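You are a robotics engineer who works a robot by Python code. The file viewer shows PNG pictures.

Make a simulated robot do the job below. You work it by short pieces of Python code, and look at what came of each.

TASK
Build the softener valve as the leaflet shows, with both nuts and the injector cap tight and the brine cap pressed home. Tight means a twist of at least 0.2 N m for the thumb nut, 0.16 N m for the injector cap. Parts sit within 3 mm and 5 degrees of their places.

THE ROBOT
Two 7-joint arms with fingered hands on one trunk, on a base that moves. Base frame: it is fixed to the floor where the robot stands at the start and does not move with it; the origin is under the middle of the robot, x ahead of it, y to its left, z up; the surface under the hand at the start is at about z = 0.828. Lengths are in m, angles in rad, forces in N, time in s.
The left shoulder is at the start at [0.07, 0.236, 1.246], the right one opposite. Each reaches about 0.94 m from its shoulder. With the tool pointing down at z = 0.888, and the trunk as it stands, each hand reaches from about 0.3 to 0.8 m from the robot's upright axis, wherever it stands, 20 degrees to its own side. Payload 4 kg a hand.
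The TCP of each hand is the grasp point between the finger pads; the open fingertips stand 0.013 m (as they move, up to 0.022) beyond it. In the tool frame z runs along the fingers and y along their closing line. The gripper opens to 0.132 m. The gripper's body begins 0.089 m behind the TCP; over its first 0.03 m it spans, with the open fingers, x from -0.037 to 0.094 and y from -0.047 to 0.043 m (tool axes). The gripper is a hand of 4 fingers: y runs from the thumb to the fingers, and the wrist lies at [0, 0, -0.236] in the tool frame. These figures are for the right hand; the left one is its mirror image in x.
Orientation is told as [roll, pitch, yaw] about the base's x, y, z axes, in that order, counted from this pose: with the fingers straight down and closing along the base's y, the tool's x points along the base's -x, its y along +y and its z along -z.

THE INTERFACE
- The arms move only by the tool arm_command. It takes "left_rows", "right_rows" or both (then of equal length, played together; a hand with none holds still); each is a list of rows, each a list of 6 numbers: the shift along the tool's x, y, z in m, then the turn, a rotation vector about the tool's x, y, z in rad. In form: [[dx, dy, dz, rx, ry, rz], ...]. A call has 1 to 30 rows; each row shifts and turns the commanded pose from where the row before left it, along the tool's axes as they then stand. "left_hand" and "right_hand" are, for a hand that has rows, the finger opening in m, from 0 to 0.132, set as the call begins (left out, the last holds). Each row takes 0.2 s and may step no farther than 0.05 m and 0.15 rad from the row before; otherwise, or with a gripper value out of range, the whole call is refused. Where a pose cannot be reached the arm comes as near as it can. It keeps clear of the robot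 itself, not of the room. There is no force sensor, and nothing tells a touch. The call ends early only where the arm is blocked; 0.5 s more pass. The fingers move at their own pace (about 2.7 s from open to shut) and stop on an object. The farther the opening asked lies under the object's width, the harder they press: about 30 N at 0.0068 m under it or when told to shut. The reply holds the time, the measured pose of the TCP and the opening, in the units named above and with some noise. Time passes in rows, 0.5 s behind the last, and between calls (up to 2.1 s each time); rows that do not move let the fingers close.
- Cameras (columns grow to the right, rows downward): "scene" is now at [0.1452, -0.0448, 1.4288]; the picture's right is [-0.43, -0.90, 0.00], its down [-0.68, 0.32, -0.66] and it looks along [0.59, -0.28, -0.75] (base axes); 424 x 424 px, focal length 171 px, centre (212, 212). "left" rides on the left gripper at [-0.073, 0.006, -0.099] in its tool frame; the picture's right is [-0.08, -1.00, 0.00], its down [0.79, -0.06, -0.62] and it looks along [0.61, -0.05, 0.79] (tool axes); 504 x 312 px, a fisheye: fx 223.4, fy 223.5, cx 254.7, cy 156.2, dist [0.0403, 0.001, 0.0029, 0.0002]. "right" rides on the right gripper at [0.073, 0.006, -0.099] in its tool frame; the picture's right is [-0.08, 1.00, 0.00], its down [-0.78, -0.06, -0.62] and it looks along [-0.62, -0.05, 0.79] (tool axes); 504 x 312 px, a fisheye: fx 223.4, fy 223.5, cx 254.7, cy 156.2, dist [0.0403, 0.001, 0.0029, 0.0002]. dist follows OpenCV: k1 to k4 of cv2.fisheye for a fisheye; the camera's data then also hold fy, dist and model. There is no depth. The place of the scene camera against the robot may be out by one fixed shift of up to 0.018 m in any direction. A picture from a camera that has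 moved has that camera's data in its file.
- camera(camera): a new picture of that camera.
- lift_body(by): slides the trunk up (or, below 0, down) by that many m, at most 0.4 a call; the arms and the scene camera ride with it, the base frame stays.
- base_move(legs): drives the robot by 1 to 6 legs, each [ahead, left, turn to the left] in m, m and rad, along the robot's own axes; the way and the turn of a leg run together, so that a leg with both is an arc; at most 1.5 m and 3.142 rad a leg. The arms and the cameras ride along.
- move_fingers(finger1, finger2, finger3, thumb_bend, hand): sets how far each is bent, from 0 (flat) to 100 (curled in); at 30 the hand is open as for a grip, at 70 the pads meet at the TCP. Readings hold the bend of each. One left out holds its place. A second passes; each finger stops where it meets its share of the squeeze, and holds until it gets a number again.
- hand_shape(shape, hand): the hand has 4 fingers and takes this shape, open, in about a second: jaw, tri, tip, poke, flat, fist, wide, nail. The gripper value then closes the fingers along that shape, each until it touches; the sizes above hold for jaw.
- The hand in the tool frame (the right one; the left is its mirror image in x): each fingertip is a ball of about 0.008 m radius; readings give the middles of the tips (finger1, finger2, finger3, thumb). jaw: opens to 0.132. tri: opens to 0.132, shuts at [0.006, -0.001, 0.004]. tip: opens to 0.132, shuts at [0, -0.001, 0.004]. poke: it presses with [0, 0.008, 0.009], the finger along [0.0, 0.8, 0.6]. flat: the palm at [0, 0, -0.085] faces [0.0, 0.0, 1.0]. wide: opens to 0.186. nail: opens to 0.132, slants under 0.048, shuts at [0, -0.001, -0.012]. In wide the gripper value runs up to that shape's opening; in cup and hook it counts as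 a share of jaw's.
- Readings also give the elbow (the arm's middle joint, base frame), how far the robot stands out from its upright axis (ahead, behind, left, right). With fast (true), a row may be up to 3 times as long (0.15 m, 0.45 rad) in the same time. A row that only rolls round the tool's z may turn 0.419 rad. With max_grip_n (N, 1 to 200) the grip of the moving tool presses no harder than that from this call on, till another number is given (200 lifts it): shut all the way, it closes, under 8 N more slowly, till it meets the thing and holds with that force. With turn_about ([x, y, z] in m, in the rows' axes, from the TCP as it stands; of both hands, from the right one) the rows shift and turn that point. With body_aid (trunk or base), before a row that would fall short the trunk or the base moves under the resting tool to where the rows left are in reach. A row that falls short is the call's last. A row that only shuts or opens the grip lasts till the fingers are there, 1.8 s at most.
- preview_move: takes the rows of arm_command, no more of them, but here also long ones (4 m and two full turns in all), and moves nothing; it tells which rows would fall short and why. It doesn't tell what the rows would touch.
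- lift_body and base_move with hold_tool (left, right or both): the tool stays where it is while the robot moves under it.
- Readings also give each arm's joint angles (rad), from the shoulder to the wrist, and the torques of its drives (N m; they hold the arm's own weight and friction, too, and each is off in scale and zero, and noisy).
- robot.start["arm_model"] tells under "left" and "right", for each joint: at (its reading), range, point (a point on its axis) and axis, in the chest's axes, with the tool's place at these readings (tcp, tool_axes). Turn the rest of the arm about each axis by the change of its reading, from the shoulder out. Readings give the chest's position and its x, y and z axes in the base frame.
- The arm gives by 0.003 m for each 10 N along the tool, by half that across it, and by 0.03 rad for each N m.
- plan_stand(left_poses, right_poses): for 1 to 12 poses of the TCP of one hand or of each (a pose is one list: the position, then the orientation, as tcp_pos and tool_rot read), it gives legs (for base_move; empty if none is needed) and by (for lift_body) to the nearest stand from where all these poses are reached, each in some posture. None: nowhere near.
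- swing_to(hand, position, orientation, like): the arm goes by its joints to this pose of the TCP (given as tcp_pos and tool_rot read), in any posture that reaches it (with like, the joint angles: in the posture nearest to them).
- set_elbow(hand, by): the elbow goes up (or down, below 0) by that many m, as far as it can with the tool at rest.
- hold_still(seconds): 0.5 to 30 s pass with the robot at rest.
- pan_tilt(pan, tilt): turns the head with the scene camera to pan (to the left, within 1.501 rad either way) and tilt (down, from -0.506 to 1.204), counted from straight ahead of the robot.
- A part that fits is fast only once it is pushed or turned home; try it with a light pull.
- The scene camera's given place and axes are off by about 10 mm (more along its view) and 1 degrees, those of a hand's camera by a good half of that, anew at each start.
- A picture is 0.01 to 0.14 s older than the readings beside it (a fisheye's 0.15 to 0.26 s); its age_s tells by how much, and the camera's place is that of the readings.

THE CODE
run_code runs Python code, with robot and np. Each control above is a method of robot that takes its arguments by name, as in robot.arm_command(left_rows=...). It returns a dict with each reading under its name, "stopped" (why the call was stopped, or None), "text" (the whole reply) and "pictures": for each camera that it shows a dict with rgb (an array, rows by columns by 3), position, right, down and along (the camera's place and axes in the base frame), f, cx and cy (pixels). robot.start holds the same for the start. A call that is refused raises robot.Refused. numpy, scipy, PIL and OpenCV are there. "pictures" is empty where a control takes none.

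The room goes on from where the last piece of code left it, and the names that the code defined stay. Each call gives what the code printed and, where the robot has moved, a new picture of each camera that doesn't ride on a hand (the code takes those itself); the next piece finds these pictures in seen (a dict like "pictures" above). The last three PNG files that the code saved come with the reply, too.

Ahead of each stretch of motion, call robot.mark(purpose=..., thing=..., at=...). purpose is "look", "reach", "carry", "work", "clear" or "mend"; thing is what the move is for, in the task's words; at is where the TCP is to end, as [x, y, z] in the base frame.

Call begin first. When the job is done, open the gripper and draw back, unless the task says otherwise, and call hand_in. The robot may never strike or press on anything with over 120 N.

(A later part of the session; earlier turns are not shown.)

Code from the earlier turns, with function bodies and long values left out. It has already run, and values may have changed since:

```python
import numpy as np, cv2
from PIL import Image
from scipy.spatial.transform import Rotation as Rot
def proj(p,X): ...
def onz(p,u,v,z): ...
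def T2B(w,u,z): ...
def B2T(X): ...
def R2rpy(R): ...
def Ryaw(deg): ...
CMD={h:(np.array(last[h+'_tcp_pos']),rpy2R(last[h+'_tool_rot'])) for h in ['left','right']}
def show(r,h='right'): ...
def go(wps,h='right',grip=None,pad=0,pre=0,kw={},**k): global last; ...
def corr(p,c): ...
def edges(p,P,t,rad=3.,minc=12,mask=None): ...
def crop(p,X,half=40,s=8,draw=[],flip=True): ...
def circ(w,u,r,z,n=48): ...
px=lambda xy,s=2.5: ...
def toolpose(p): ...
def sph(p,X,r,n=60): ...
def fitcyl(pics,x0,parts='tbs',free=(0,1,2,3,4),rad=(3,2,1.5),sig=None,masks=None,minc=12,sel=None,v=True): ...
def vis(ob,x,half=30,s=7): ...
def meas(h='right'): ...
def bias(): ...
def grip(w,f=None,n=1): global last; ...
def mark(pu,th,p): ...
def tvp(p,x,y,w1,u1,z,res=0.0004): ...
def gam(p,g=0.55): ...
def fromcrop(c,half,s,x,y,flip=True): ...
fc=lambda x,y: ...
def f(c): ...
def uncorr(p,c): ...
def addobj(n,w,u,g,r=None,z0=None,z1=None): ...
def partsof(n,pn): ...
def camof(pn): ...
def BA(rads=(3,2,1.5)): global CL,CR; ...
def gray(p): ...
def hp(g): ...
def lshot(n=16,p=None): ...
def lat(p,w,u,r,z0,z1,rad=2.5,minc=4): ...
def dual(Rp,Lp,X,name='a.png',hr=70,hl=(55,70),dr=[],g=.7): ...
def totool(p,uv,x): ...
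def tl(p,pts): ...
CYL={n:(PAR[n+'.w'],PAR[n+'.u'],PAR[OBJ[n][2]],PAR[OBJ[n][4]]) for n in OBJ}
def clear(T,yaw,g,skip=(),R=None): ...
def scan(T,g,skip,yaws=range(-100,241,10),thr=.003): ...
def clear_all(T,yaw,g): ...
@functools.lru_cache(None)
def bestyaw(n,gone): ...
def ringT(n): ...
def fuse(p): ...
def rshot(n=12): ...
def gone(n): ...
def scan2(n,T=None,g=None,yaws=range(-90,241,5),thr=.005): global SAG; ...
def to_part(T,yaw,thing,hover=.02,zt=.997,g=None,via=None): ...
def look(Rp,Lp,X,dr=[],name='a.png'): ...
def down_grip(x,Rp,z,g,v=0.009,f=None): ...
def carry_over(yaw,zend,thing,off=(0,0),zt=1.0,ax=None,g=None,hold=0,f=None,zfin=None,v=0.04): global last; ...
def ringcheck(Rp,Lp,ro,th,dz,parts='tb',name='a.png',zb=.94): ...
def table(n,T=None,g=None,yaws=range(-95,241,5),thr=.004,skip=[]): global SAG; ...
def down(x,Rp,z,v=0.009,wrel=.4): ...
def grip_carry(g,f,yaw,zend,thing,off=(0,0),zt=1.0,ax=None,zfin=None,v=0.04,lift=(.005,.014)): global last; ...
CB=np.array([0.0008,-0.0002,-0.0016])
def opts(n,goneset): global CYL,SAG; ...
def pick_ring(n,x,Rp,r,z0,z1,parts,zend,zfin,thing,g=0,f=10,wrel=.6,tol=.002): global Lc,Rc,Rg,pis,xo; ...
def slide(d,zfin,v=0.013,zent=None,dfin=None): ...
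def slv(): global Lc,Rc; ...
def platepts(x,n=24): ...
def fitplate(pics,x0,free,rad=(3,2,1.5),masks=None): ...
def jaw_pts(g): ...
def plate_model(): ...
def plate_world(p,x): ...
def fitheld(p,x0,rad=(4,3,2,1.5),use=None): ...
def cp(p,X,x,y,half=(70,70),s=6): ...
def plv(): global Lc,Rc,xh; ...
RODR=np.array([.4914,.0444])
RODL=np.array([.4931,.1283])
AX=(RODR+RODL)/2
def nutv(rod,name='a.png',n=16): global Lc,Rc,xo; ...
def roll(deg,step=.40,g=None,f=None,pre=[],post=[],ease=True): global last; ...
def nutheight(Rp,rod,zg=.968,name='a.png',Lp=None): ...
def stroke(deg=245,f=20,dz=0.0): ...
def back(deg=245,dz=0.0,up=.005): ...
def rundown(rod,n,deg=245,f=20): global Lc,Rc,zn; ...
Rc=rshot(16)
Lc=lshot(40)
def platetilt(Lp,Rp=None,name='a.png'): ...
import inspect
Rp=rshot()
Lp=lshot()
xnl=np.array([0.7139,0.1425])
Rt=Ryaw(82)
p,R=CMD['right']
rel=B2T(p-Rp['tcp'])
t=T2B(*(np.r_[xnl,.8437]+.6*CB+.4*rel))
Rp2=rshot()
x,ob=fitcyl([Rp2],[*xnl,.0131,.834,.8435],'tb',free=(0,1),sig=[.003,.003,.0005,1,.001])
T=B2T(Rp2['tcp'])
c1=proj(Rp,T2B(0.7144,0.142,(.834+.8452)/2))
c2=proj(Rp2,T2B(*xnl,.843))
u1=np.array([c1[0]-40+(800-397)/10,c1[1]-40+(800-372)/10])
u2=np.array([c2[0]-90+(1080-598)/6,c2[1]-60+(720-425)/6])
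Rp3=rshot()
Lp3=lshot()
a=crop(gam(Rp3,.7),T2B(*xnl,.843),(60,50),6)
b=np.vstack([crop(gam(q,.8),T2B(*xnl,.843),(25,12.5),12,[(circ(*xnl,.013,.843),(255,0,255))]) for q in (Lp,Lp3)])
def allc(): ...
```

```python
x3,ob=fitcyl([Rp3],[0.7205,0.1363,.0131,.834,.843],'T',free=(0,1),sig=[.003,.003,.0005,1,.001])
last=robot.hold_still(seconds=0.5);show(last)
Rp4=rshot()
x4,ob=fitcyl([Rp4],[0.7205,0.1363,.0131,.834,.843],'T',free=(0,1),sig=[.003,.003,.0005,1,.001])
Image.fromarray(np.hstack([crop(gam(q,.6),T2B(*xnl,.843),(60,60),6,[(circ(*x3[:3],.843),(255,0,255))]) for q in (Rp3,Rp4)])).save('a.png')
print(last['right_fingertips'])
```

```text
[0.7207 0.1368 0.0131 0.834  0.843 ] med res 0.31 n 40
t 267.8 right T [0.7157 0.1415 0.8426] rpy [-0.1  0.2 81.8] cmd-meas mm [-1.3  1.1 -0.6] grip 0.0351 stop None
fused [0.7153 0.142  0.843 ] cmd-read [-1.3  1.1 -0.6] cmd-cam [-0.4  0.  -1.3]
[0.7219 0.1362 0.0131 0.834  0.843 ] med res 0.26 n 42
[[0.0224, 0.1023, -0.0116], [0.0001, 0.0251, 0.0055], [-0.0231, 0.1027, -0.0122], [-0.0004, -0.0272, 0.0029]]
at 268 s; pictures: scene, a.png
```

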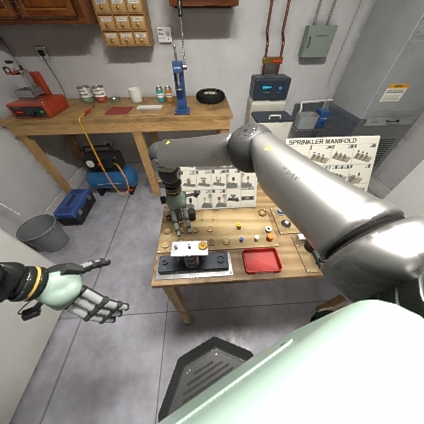

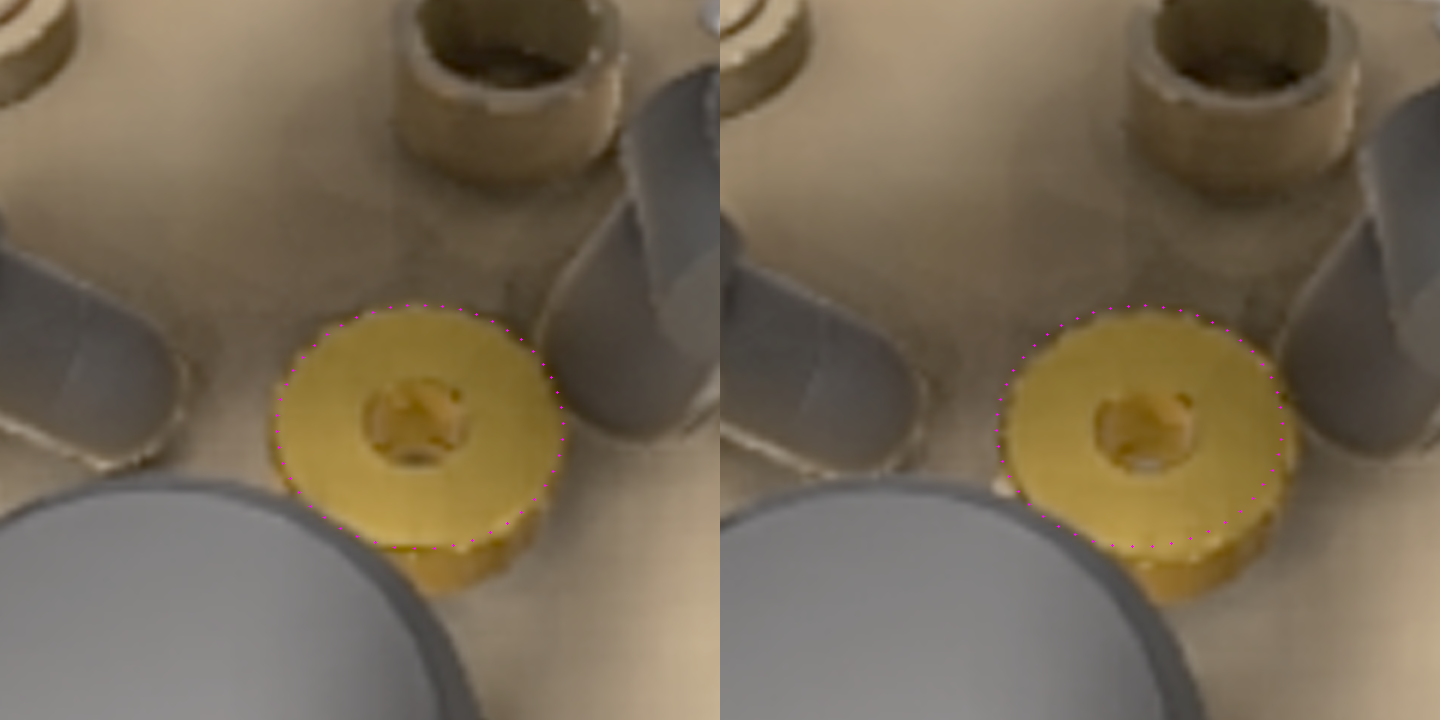

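```python
Lp4=lshot()
names=['L6','L12','L22','Lstack','Ls','Lg','Lplate','Lc','Lp','Lp3','Lp4']
ims=[]
for n in names:
    q=globals()[n];im=crop(gam(q,.8),T2B(.708,.147,.84),(18,14),10,[(circ(0.6978,0.155,.013,.843,24),(255,0,0)),(circ(0.7205,0.1363,.013,.843,24),(0,255,0))])
    cv2.putText(im,n,(5,20),0,.7,(0,255,255),2);ims.append(im)
ims.append(ims[0]*0)
Image.fromarray(np.vstack([np.hstack(ims[i:i+4]) for i in (0,4,8)])).save('a.png')
ims=[]
for n in ['R7','R9','R11','Rh_red1','Rh','Rg','Rq','Rc','Rs2','Rs','Rg4','R22']:
    q=globals()[n];im=crop(gam(q,.7),T2B(.708,.147,.84),(45,35),4,[(circ(0.6978,0.155,.013,.843,24),(255,0,0)),(circ(0.7205,0.1363,.013,.843,24),(0,255,0))])
    cv2.putText(im,n,(5,20),0,.7,(0,255,255),2);ims.append(im)
Image.fromarray(np.vstack([np.hstack(ims[i:i+4]) for i in (0,4,8)])).save('b.png')
print(last['text'])
```

```text
left align 0.969 [ 1.55 -0.5 ]
t: 267.8
left_tcp_pos: [0.4693, 0.123, 0.961]
left_tool_rot: [-0.004, 0.525, 1.669]
left_grip_width: 0.1319
left_shape: jaw
left_bend: [30.0, 30.0, 30.0, 30.0]
left_fingertips: [[-0.0226, 0.074, 0.0048], [0.0006, 0.0739, 0.0045], [0.023, 0.0747, 0.0048], [-0.0003, -0.0755, 0.0041]]
left_joint angles: [1.799, 1.079, -1.878, 2.33, -0.906, 0.117, -0.206]
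left_joint torques: [19.23, -2.71, 10.61, 0.07, 0.8, 0.19, 0.18]
left_elbow: [0.3145, 0.5291, 1.2784]
right_tcp_pos: [0.7171, -0.1344, 0.8426]
right_tool_rot: [-0.001, 0.003, 1.428]
right_grip_width: 0.0351
right_shape: tip
right_bend: [1.0, 60.0, 2.0, 59.0]
right_fingertips: [[0.0224, 0.1023, -0.0116], [0.0001, 0.0251, 0.0055], [-0.0231, 0.1027, -0.0122], [-0.0004, -0.0272, 0.0029]]
right_joint angles: [1.6, 0.188, -2.012, 0.962, -1.222, 0.264, -0.613]
right_joint torques: [25.67, 0.06, 5.95, -2.43, 0.0, 0.0, 0.07]
right_elbow: [0.4755, -0.2728, 1.2426]
trunk travel left (down, up): [-0.725, 0.215]
robot x, y, heading: [0.0588, -0.0006, 0.002]
stands out: [0.726, 0.288, 0.6, 0.356]
chest position: [0.0645, -0.0003, 1.245]
chest axes: [[1.0, 0.0, -0.0039], [0.0, 1.0, -0.0008], [0.0039, 0.0008, 1.0]]
head pan, tilt: [-0.445, 0.852]
at 268 s; pictures: a.png, b.png
```

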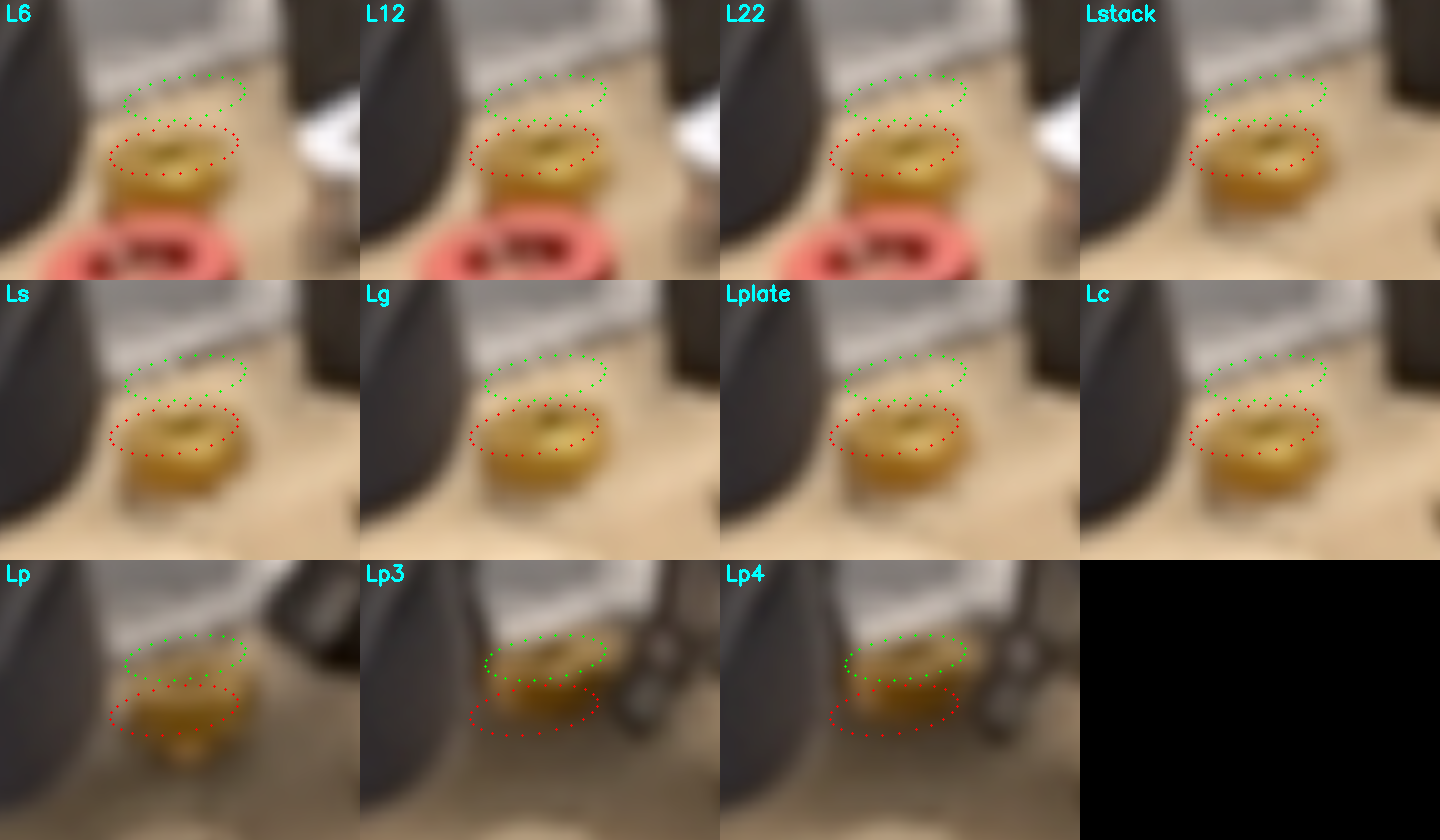

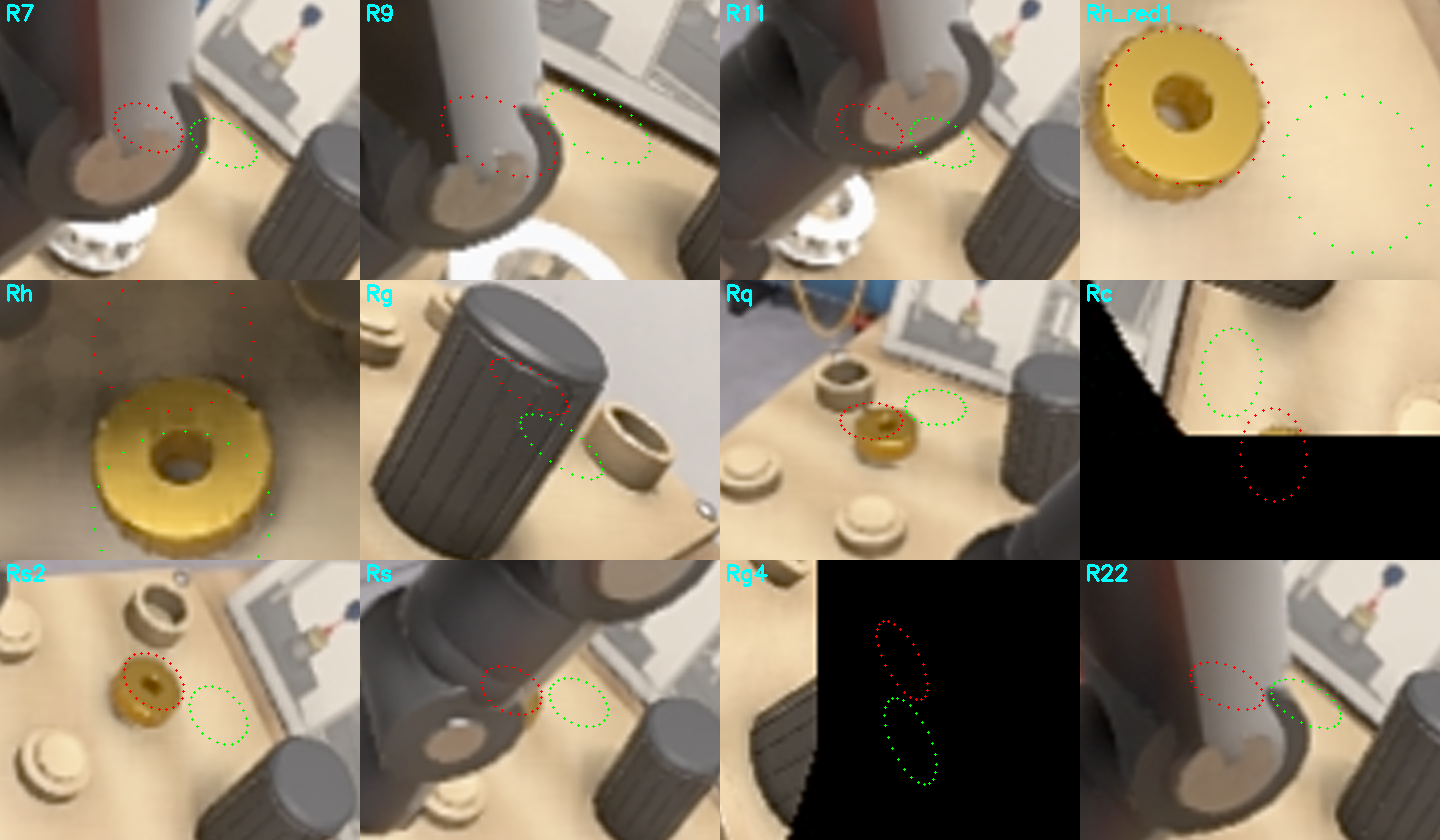

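```python
dr=[]
for w,col in ((.745,(255,0,0)),(.755,(0,255,0)),(.765,(0,0,255))):
    dr.append((np.array([T2B(w,u,.828) for u in np.linspace(.08,.22,40)]),col))
Image.fromarray(crop(gam(Rp4,.6),T2B(.745,.14,.835),(100,80),6,dr)).save('a.png')
T=B2T(Rp4['tcp']);print('nut-tcp tool',(Rp4['R'].T@T2B(*(x4[:2]-T[:2]),0)*1e3).round(1))
CYL['nutL']=(*x4[:2],.0131,.843)
for d in [(0,0),(.009,-.003),(.009,-.005),(.011,-.006)]:
    Tn=T+B2T(Rp4['R']@[*d,0])
    print(d,Tn.round(4),[clear(Tn,82,g,['nutL']) for g in (.034,.030)],clear(Tn,82,.034,['nutL','cap']))
```

```text
nut-tcp tool [ 7.2 -5.1  0. ]
(0, 0) [0.7153 0.142  0.843 ] [(np.float64(0.004444432978623857), 'leaflet'), (np.float64(0.005967171529522166), 'leaflet')] (np.float64(0.004444432978623857), 'leaflet')
(0.009, -0.003) [0.7203 0.134  0.843 ] [(np.float64(0.0005168044545775848), 'leaflet'), (np.float64(0.0020395430054758936), 'leaflet')] (np.float64(0.0005168044545775848), 'leaflet')
(0.009, -0.005) [0.7223 0.1345 0.843 ] [(np.float64(-0.0010063432148247151), 'leaflet'), (np.float64(0.0005163953360736804), 'leaflet')] (np.float64(-0.0010063432148247151), 'leaflet')
(0.011, -0.006) [0.7237 0.1328 0.843 ] [(np.float64(-0.002133007498402037), 'leaflet'), (np.float64(-0.0006102689475037289), 'leaflet')] (np.float64(-0.002133007498402037), 'leaflet')
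at 268 s; pictures: a.png
```

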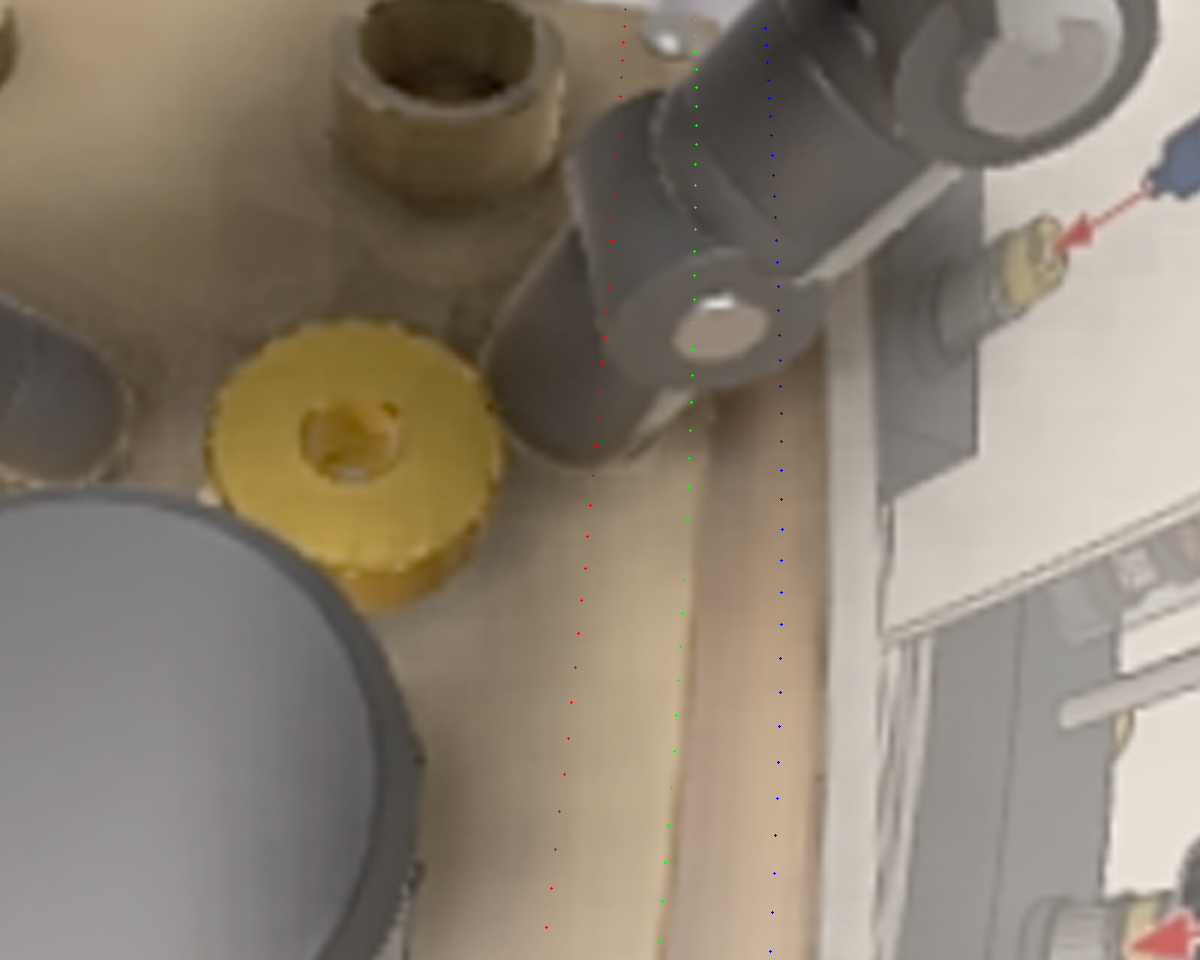

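```python
src=inspect.getsource(clear).replace('.752-P','.767-P');exec(src)
p,R=CMD['right'];t=p+R@np.array([.0105,-.0070,-.0008])
mark('mend','thumb nut',t)
go([(t,R)],n=2)
Rp5=rshot()
T=B2T(Rp5['tcp'])
x5,ob=fitcyl([Rp5],[*T[:2],.0131,.834,.843],'T',free=(0,1),rad=(8,5,3,1.5),sig=[.005,.005,.0005,1,.001])
print('nut-tcp tool',(Rp5['R'].T@T2B(*(x5[:2]-T[:2]),0)*1e3).round(1))
Image.fromarray(crop(gam(Rp5,.6),T2B(*T),(90,60),6,[(circ(*x5[:3],.843),(255,0,255)),(circ(*x4[:3],.843),(0,255,0))])).save('a.png')
```

```text
t 268.6 right T [0.7235 0.1344 0.8446] rpy [-0.1  0.2 81.8] cmd-meas mm [ 0.2 -0.4 -1.8] grip 0.0351 stop None
fused [0.7239 0.1339 0.844 ] cmd-read [ 0.2 -0.4 -1.8] cmd-cam [-0.4  0.6 -0.6]
[0.7217 0.1356 0.0131 0.834  0.843 ] med res 0.28 n 38
nut-tcp tool [-2.1  1.7 -0. ]
at 269 s; pictures: scene, a.png
```

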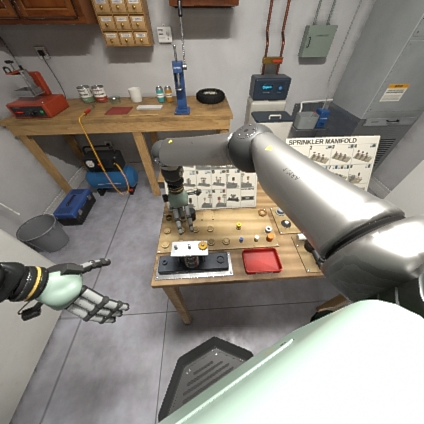

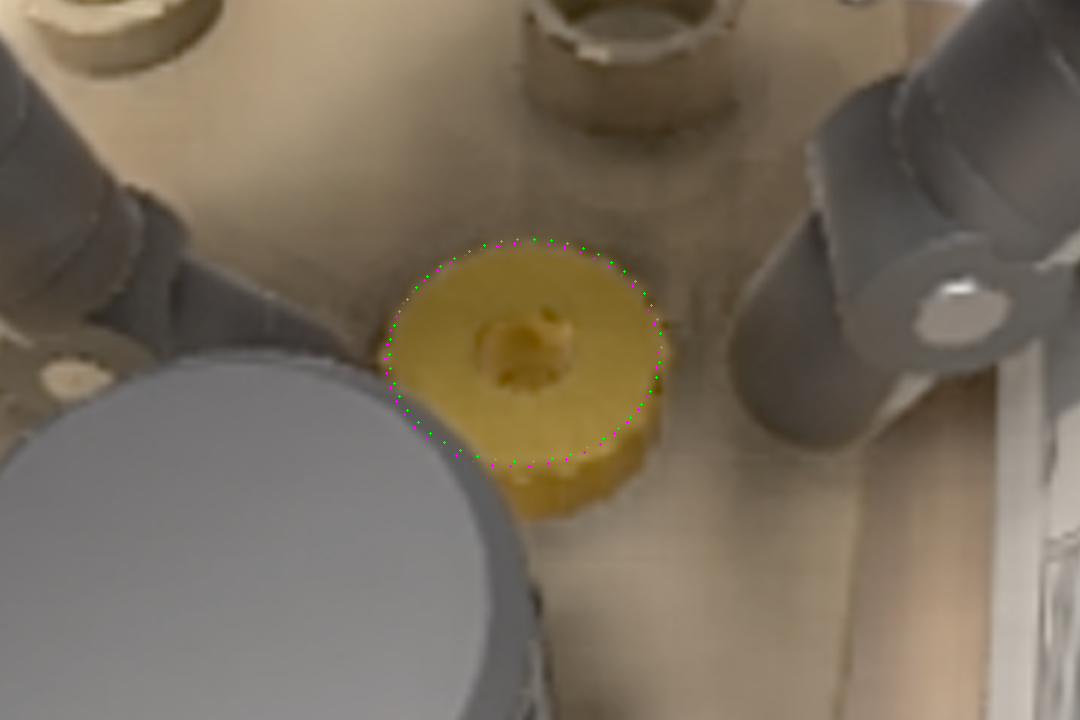

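```python
p,R=CMD['right'];t=p+R@np.array([-.0019,.0015,.0004])
mark('reach','thumb nut',t)
go([(t,R)],n=1,grip=.031)
grip_carry(0.0,15,120,.9845,'thumb nut',ax=RODL,zfin=.968,zt=1.0)
gone('nutL')
nutv(RODL)
Lp=Lc;Rp=Rc
Image.fromarray(cv2.resize(gam(Rc,.7)['rgb'][::-1,::-1],None,fx=2.5,fy=2.5,interpolation=cv2.INTER_CUBIC)).save('b.png')
```

```text
t 269.2 right T [0.7216 0.135  0.8436] rpy [-0.1  0.3 81.8] cmd-meas mm [ 0.3  0.5 -1.2] grip 0.0306 stop None
15 rows
t 273.2 right T [0.4938 0.1291 0.9848] rpy [  0.    0.  119.7] cmd-meas mm [ 0.1 -1.  -2.3] grip 0.0234 stop None
fused [0.4936 0.1287 0.9847] cmd-read [ 0.1 -1.  -2.3] cmd-cam [ 0.5 -0.1 -2. ]
left align 0.848 [ 1.24 -0.6 ]
[0.4919 0.1296 0.0127 0.9753 0.9843] med res 0.34 n 28
nut-tcp in tool [-1.9  0.3  0. ] tq [19.02, 0.73, 7.38, -2.68, 0.08, 0.03, 0.12] q7 -0.454 tips [0.0005, 0.0179, 0.0054] [-0.0003, -0.0194, 0.0031]
at 273 s; pictures: scene, a.png, b.png
```

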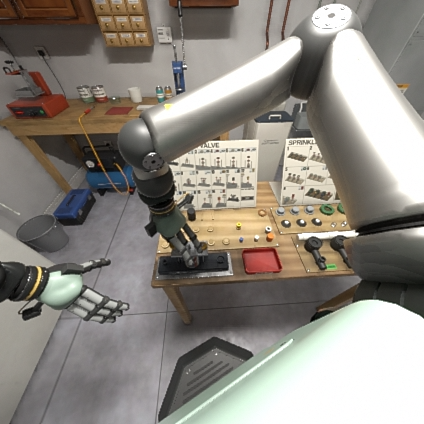

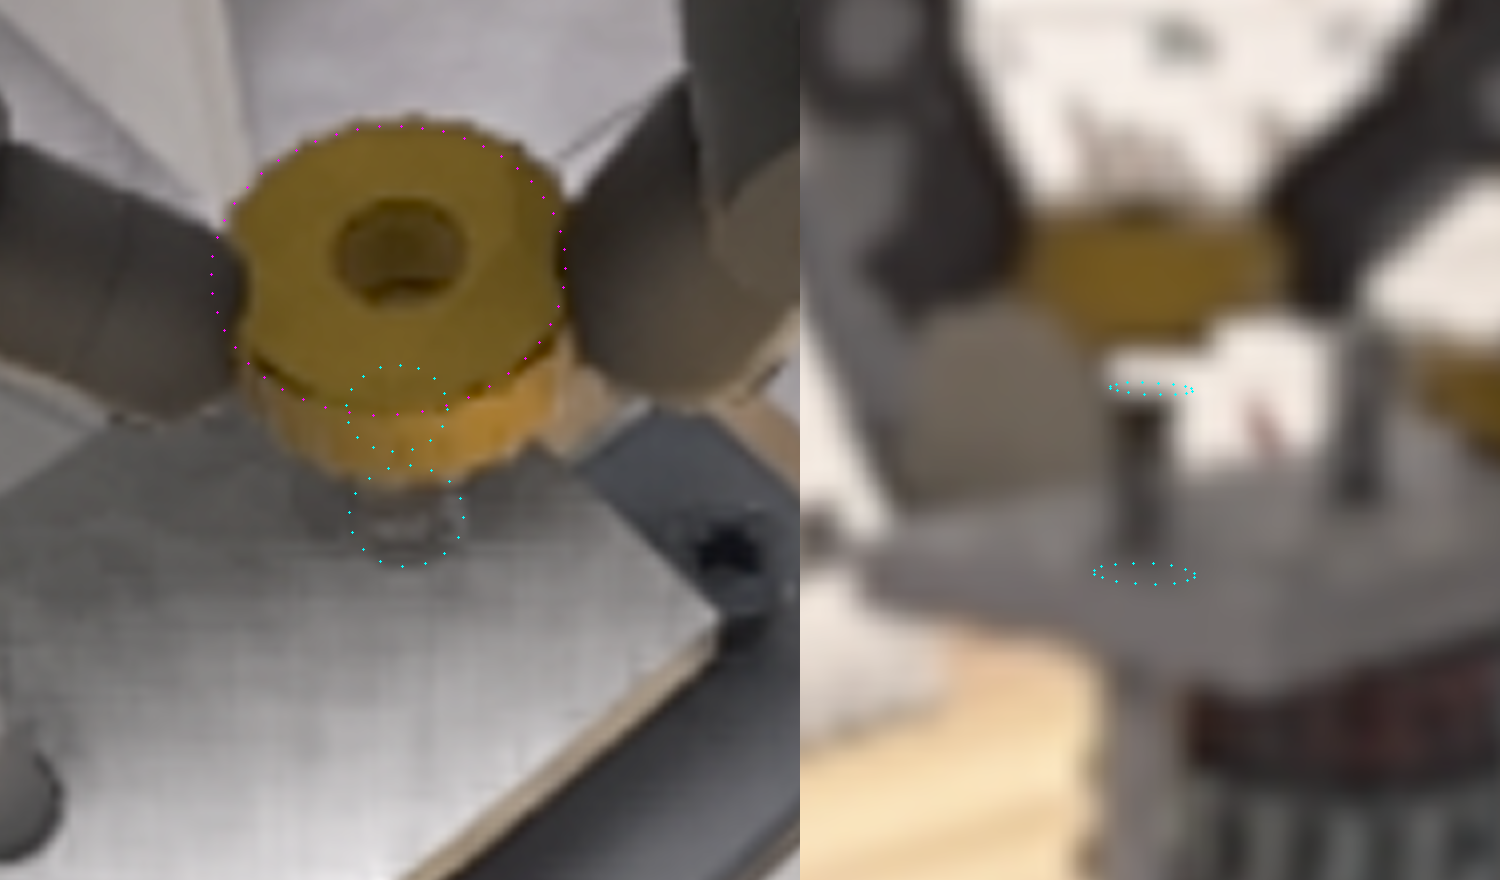

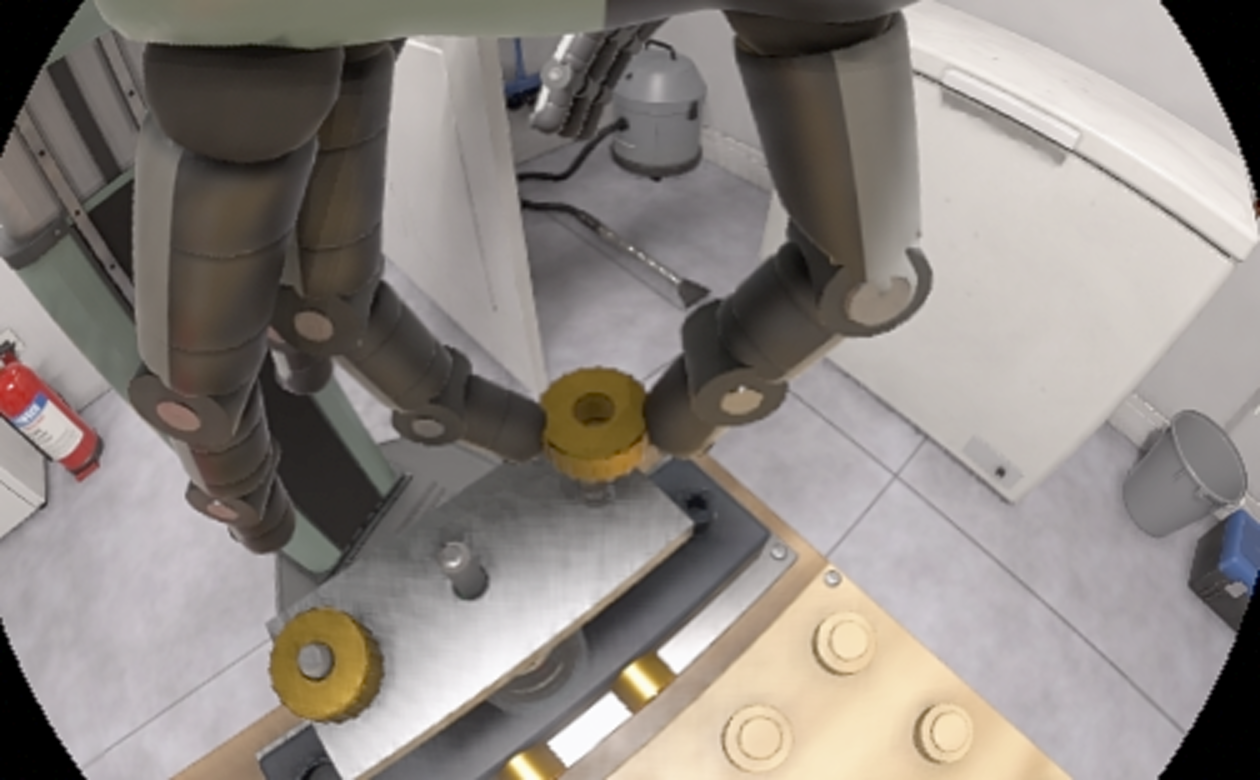

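```python
T=B2T(Rp['tcp'])
c=proj(Rp,T2B(*RODL,.962))
uh=fromcrop(c,(50,55),8,400,250)
for z in (.9835,.9845,.9855): print(z,B2T(onz(Rp,*uh,z)).round(4))
xh,ob=fitcyl([Rp],[*B2T(onz(Rp,*uh,.9845))[:2],.0046,.975,.9845],'T',free=(0,1,2),minc=4)
xo,ob2=fitcyl([Rp],[*xh[:2],.0131,.9755,.9845],'tb',free=(0,1,3),minc=6,rad=(2,1.5))
print('hole-tcp tool',(Rp['R'].T@T2B(*(xh[:2]-T[:2]),0)*1e3).round(1),(Rp['R'].T@T2B(*(xo[:2]-T[:2]),0)*1e3).round(1))
# stem and right rod as checks of the picture's pose
xs,ob3=fitcyl([Rp],[*AX,.003,.96,.967],'T',free=(0,1,2),minc=5)
xr,ob4=fitcyl([Rp],[*RODR,.003,.96,.966],'T',free=(0,1,2),minc=5)
print('stem',xs[:2]-AX,'rodR',xr[:2]-RODR)
print('left lat rod',lat(Lp,*RODL,.003,.953,.963),'nut',lat(Lp,*xh[:2],.007,.9720,.9745))
print('right lat rod',lat(Rp,*RODL,.003,.950,.954))
dr=[(circ(*xo[:3],xo[4]),(255,0,255)),(circ(*xo[:3],xo[3]),(255,0,255)),(circ(*xh[:3],xh[4]),(0,255,0)),(circ(*RODL,.003,.9487,16),(0,255,255))]
d2=[(circ(*xo[:3],xo[4]),(255,0,255)),(circ(*xo[:2],.007,.9715),(255,0,255)),(circ(*RODL,.003,.9487,16),(0,255,255)),(circ(*RODL,.003,.966,16),(0,255,255))]
Image.fromarray(np.hstack([crop(gam(Rp,.6),T2B(*RODL,.97),(35,40),11,dr),crop(gam(Lp,.7),T2B(*RODL,.97),(20,22),20,d2)])).save('a.png')
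```

```text
0.9835 [0.4913 0.1313 0.9835]
0.9845 [0.4919 0.1308 0.9845]
0.9855 [0.4925 0.1304 0.9855]
[0.4919 0.1308 0.0049 0.975  0.9845] med res 0.04 n 43
[0.4922 0.1305 0.0131 0.9744 0.9845] med res 0.27 n 38
hole-tcp tool [-2.6 -0.6  0. ] [-2.2 -0.6  0. ]
[0.4916 0.0869 0.0032 0.96   0.967 ] med res 0.21 n 43
[0.4917 0.0445 0.004  0.96   0.966 ] med res 0.13 n 43
stem [-0.00068599  0.00053005] rodR [0.00030995 0.00013542]
left lat rod (np.float64(0.0005046479518957016), np.float64(0.0028811564917429343), array([0.84724307, 0.5312054 ])) nut (np.float64(0.0011509740997122468), np.float64(0.007194981227573301), array([0.84674544, 0.53199827]))
right lat rod (np.float64(0.00035325627447669293), np.float64(0.003564895142363554), array([-0.59111264, -0.80658902]))
at 273 s; pictures: a.png
```

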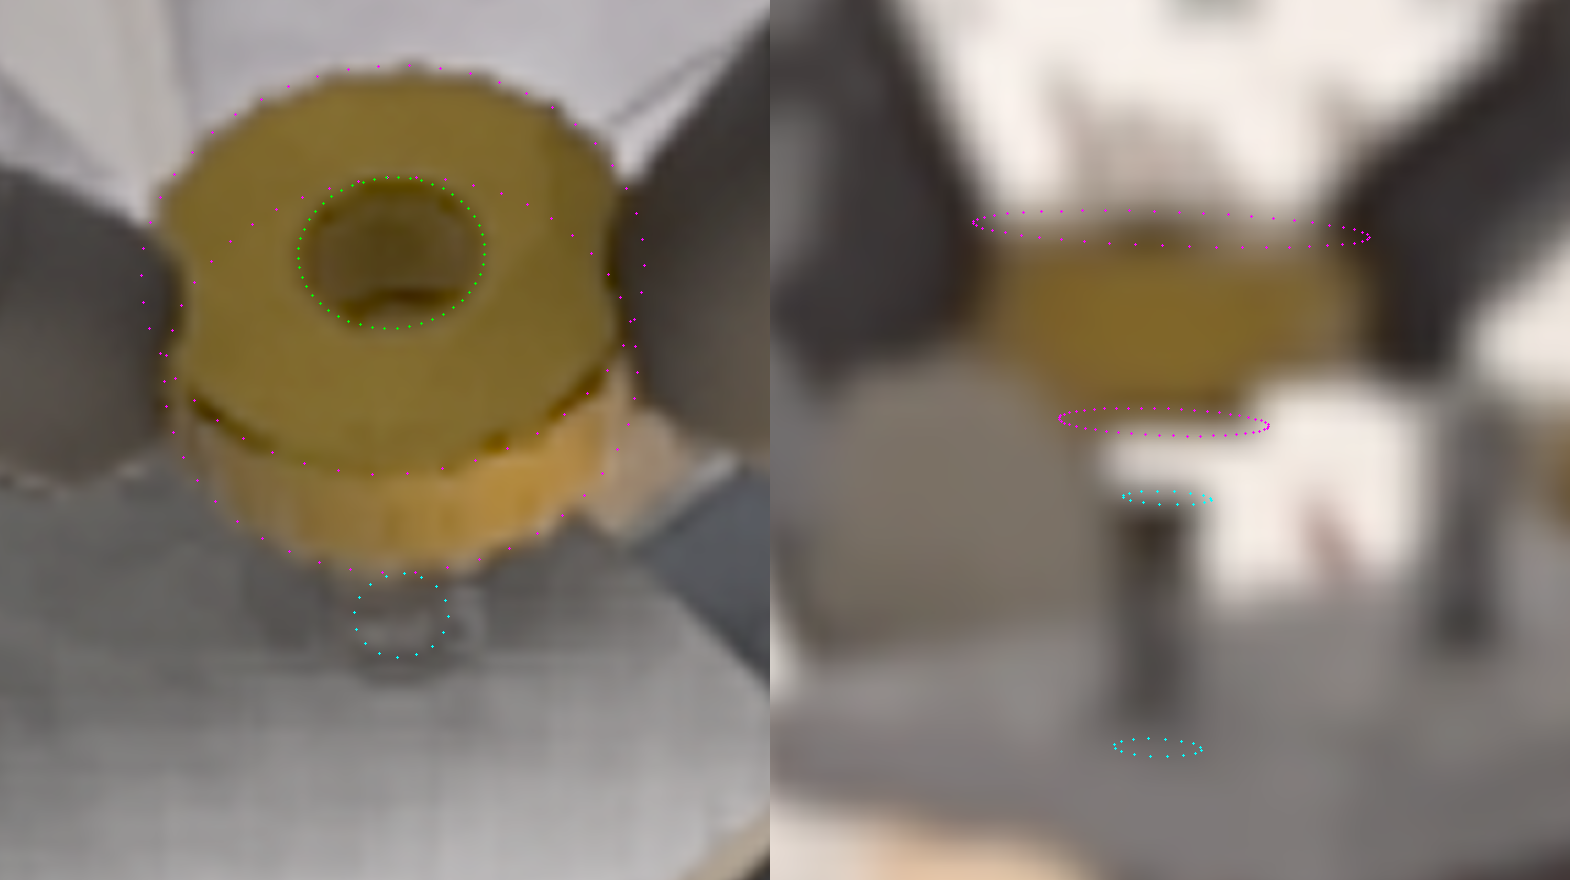

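```python
slide((.0010,-.0023),.9685,v=.005,dfin=(0,0))
nutv(RODL)
T=B2T(Rc['tcp']);xh,ob=fitcyl([Rc],[*(T+B2T(Rc['R']@[-.0024,-.0006,0]))[:2],.0049,.96,T[2]-.0002],'T',free=(0,1),minc=4)
print('hole-tcp tool',(Rc['R'].T@T2B(*(xh[:2]-T[:2]),0)*1e3).round(1),'hole-rod',xh[:2]-RODL)
```

```text
t 274.5 right T [0.4944 0.1265 0.9681] rpy [1.000e-01 0.000e+00 1.197e+02] cmd-meas mm [ 0.5 -0.7 -1.6] grip 0.0233 stop None
fused [0.4946 0.1265 0.9681] cmd-read [ 0.5 -0.7 -1.6] cmd-cam [ 0.1 -0.6 -1.5]
left align 0.863 [ 1.33 -0.56]
[0.4927 0.1281 0.0127 0.9587 0.9677] med res 0.44 n 33
nut-tcp in tool [-2.5 -0.1  0. ] tq [17.64, 0.38, 7.04, -2.49, 0.18, -0.14, 0.11] q7 -0.461 tips [0.0006, 0.0172, 0.0038] [-0.0003, -0.0194, 0.0031]
[0.4932 0.1287 0.0049 0.96   0.9679] med res 0.16 n 42
hole-tcp tool [-2.5 -0.8 -0. ] hole-rod [7.38134171e-05 3.61773778e-04]
at 274 s; pictures: scene, a.png
```

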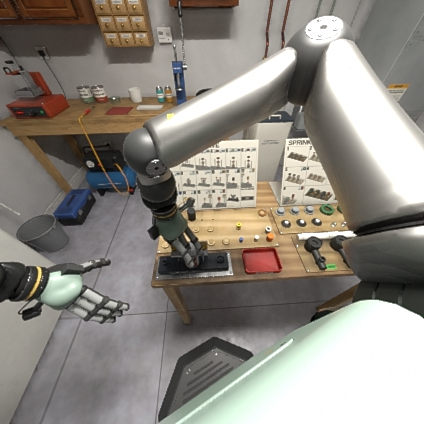

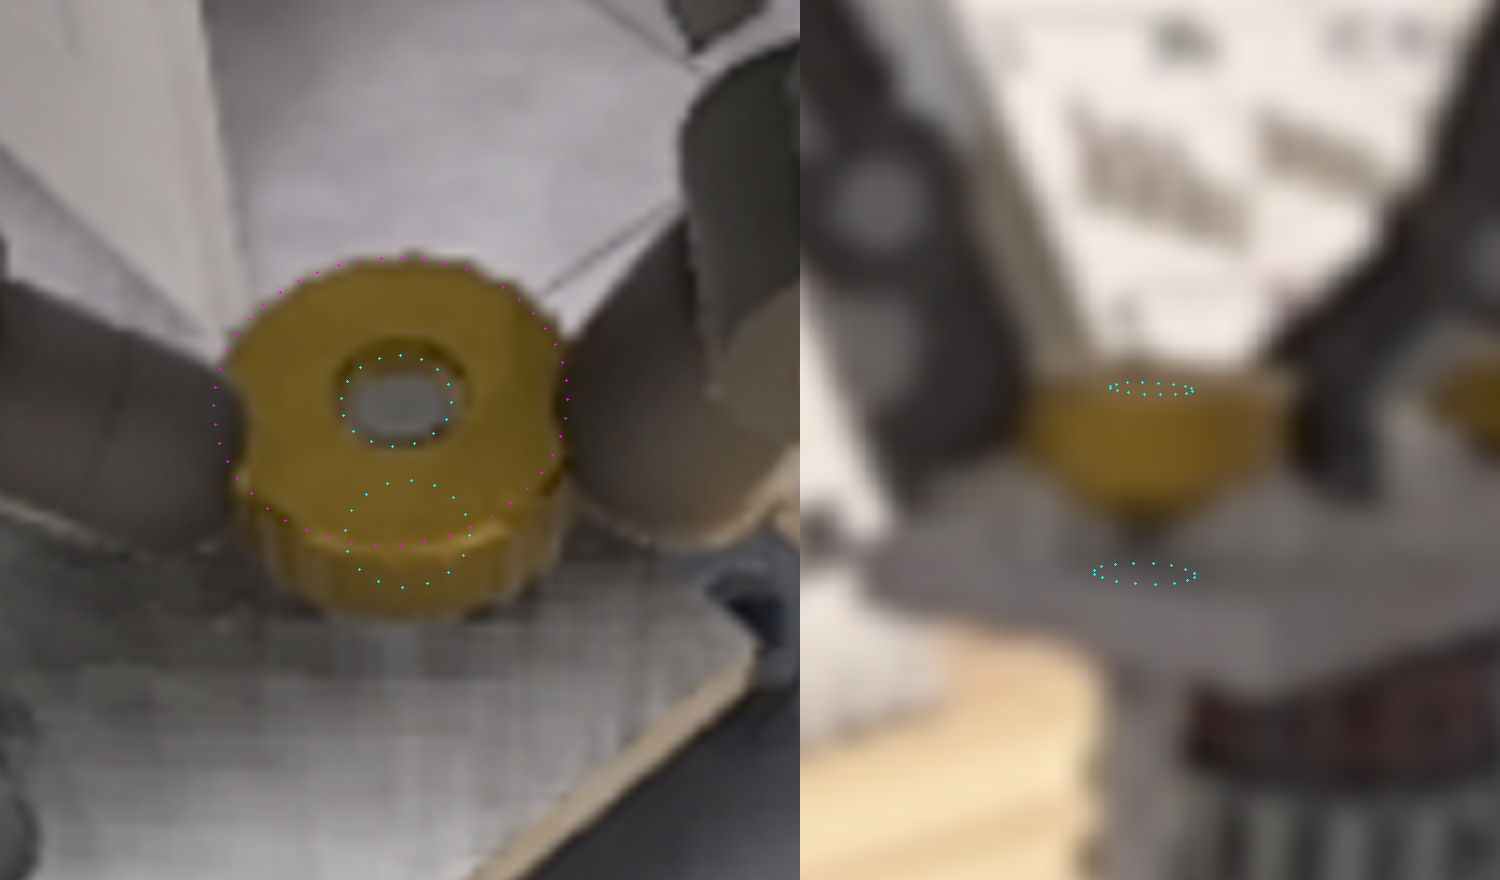

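```python
print([ (j['range']) for j in robot.start['arm_model']['right']['joints']] if 'joints' in robot.start['arm_model']['right'] else robot.start['arm_model']['right'])
def roll(deg,step=.40,g=None,f=None,pre=[],post=[],ease=True,about=None):
    """turn about the tool's z (or about a point of the tool); deg>0 = clockwise seen from above"""
    global last
    a=np.radians(deg);n=int(np.ceil(abs(a)/step+(1 if ease else 0)));w=np.ones(n)
    if ease and n>2:w[0]=w[-1]=.5
    rows=[list(map(float,r)) for r in list(pre)+[[0,0,0,0,0,float(a*k/w.sum())] for k in w]+list(post)]
    p,R=CMD['right'];o=np.zeros(3) if about is None else np.array(about,float);p=p+R@o
    for r in rows: p=p+R@np.array(r[:3],float);R=R@Rot.from_rotvec(r[3:]).as_matrix()
    p=p-R@o
    kw={}
    if g is not None:kw['right_hand']=g
    if f is not None:kw['max_grip_n']=f
    if about is not None:kw['turn_about']=[float(v) for v in o]
    last=robot.arm_command(right_rows=rows,**kw);CMD['right']=(p,R);show(last)
    print('yaw cmd',np.degrees(R2rpy(R)[2]).round(1),'tq',last['right_joint torques'],'q7',last['right_joint angles'][6])
mark('work','thumb nut',T2B(*RODL,.9637))
roll(192,g=0.0,f=20,pre=[[0,0,.0006,0,0,0]],about=[-.0025,-.0007,0])
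nutv(RODL)
```

```text
{'at': [-0.50161, 2.43735, 0.41242, 1.61879, -1.23761, 0.71541, 0.57788], 'range': [[-1.15192, 2.96706], [-0.40143, 2.56563], [-2.56563, 2.56563], [0.03491, 2.51327], [-1.46608, 1.46608], [-2.00713, 2.00713], [-3.00197, 3.00197]], 'point': [[0.0657, -0.1607, 0.0007], [0.0657, -0.234, 0.0008], [0.1036, -0.3014, 0.0706], [0.2213, -0.449, 0.227], [0.4891, -0.3747, 0.1799], [0.5176, -0.4179, 0.1209], [0.5179, -0.418, 0.0659]], 'axis': [[0.0, -1.0, 0.0012], [-0.8785, 0.0006, 0.4778], [0.3641, -0.6467, 0.6703], [-0.0687, 0.699, 0.7118], [0.4083, -0.6313, 0.6594], [0.8377, 0.546, 0.004], [0.0058, -0.0016, -1.0]], 'slides': [False, False, False, False, False, False, False], 'tcp': [0.519, -0.4183, -0.1154], 'tool_axes': [[-1.0, 0.0003, -0.0058], [0.0003, 1.0, -0.0016], [0.0058, -0.0016, -1.0]]}
t 277.1 right T [0.4901 0.1312 0.9672] rpy [  0.1   0.  -72. ] cmd-meas mm [ 2.2 -0.9 -1.3] grip 0.0224 stop None
yaw cmd -72.0 tq [18.71, 1.98, 6.07, -2.12, -1.22, -0.33, 0.11] q7 2.875
fused [0.4913 0.1314 0.9675] cmd-read [ 2.2 -0.9 -1.3] cmd-cam [-0.1 -1.3 -1.9]
left align 0.866 [ 1.25 -0.37]
[0.4916 0.1332 0.0127 0.9581 0.9671] med res 0.92 n 16
nut-tcp in tool [1.2 1.4 0. ] tq [18.71, 1.98, 6.07, -2.12, -1.22, -0.33, 0.11] q7 2.875 tips [-0.0003, 0.017, 0.0042] [-0.0003, -0.0194, 0.0031]
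at 277 s; pictures: scene, a.png
```

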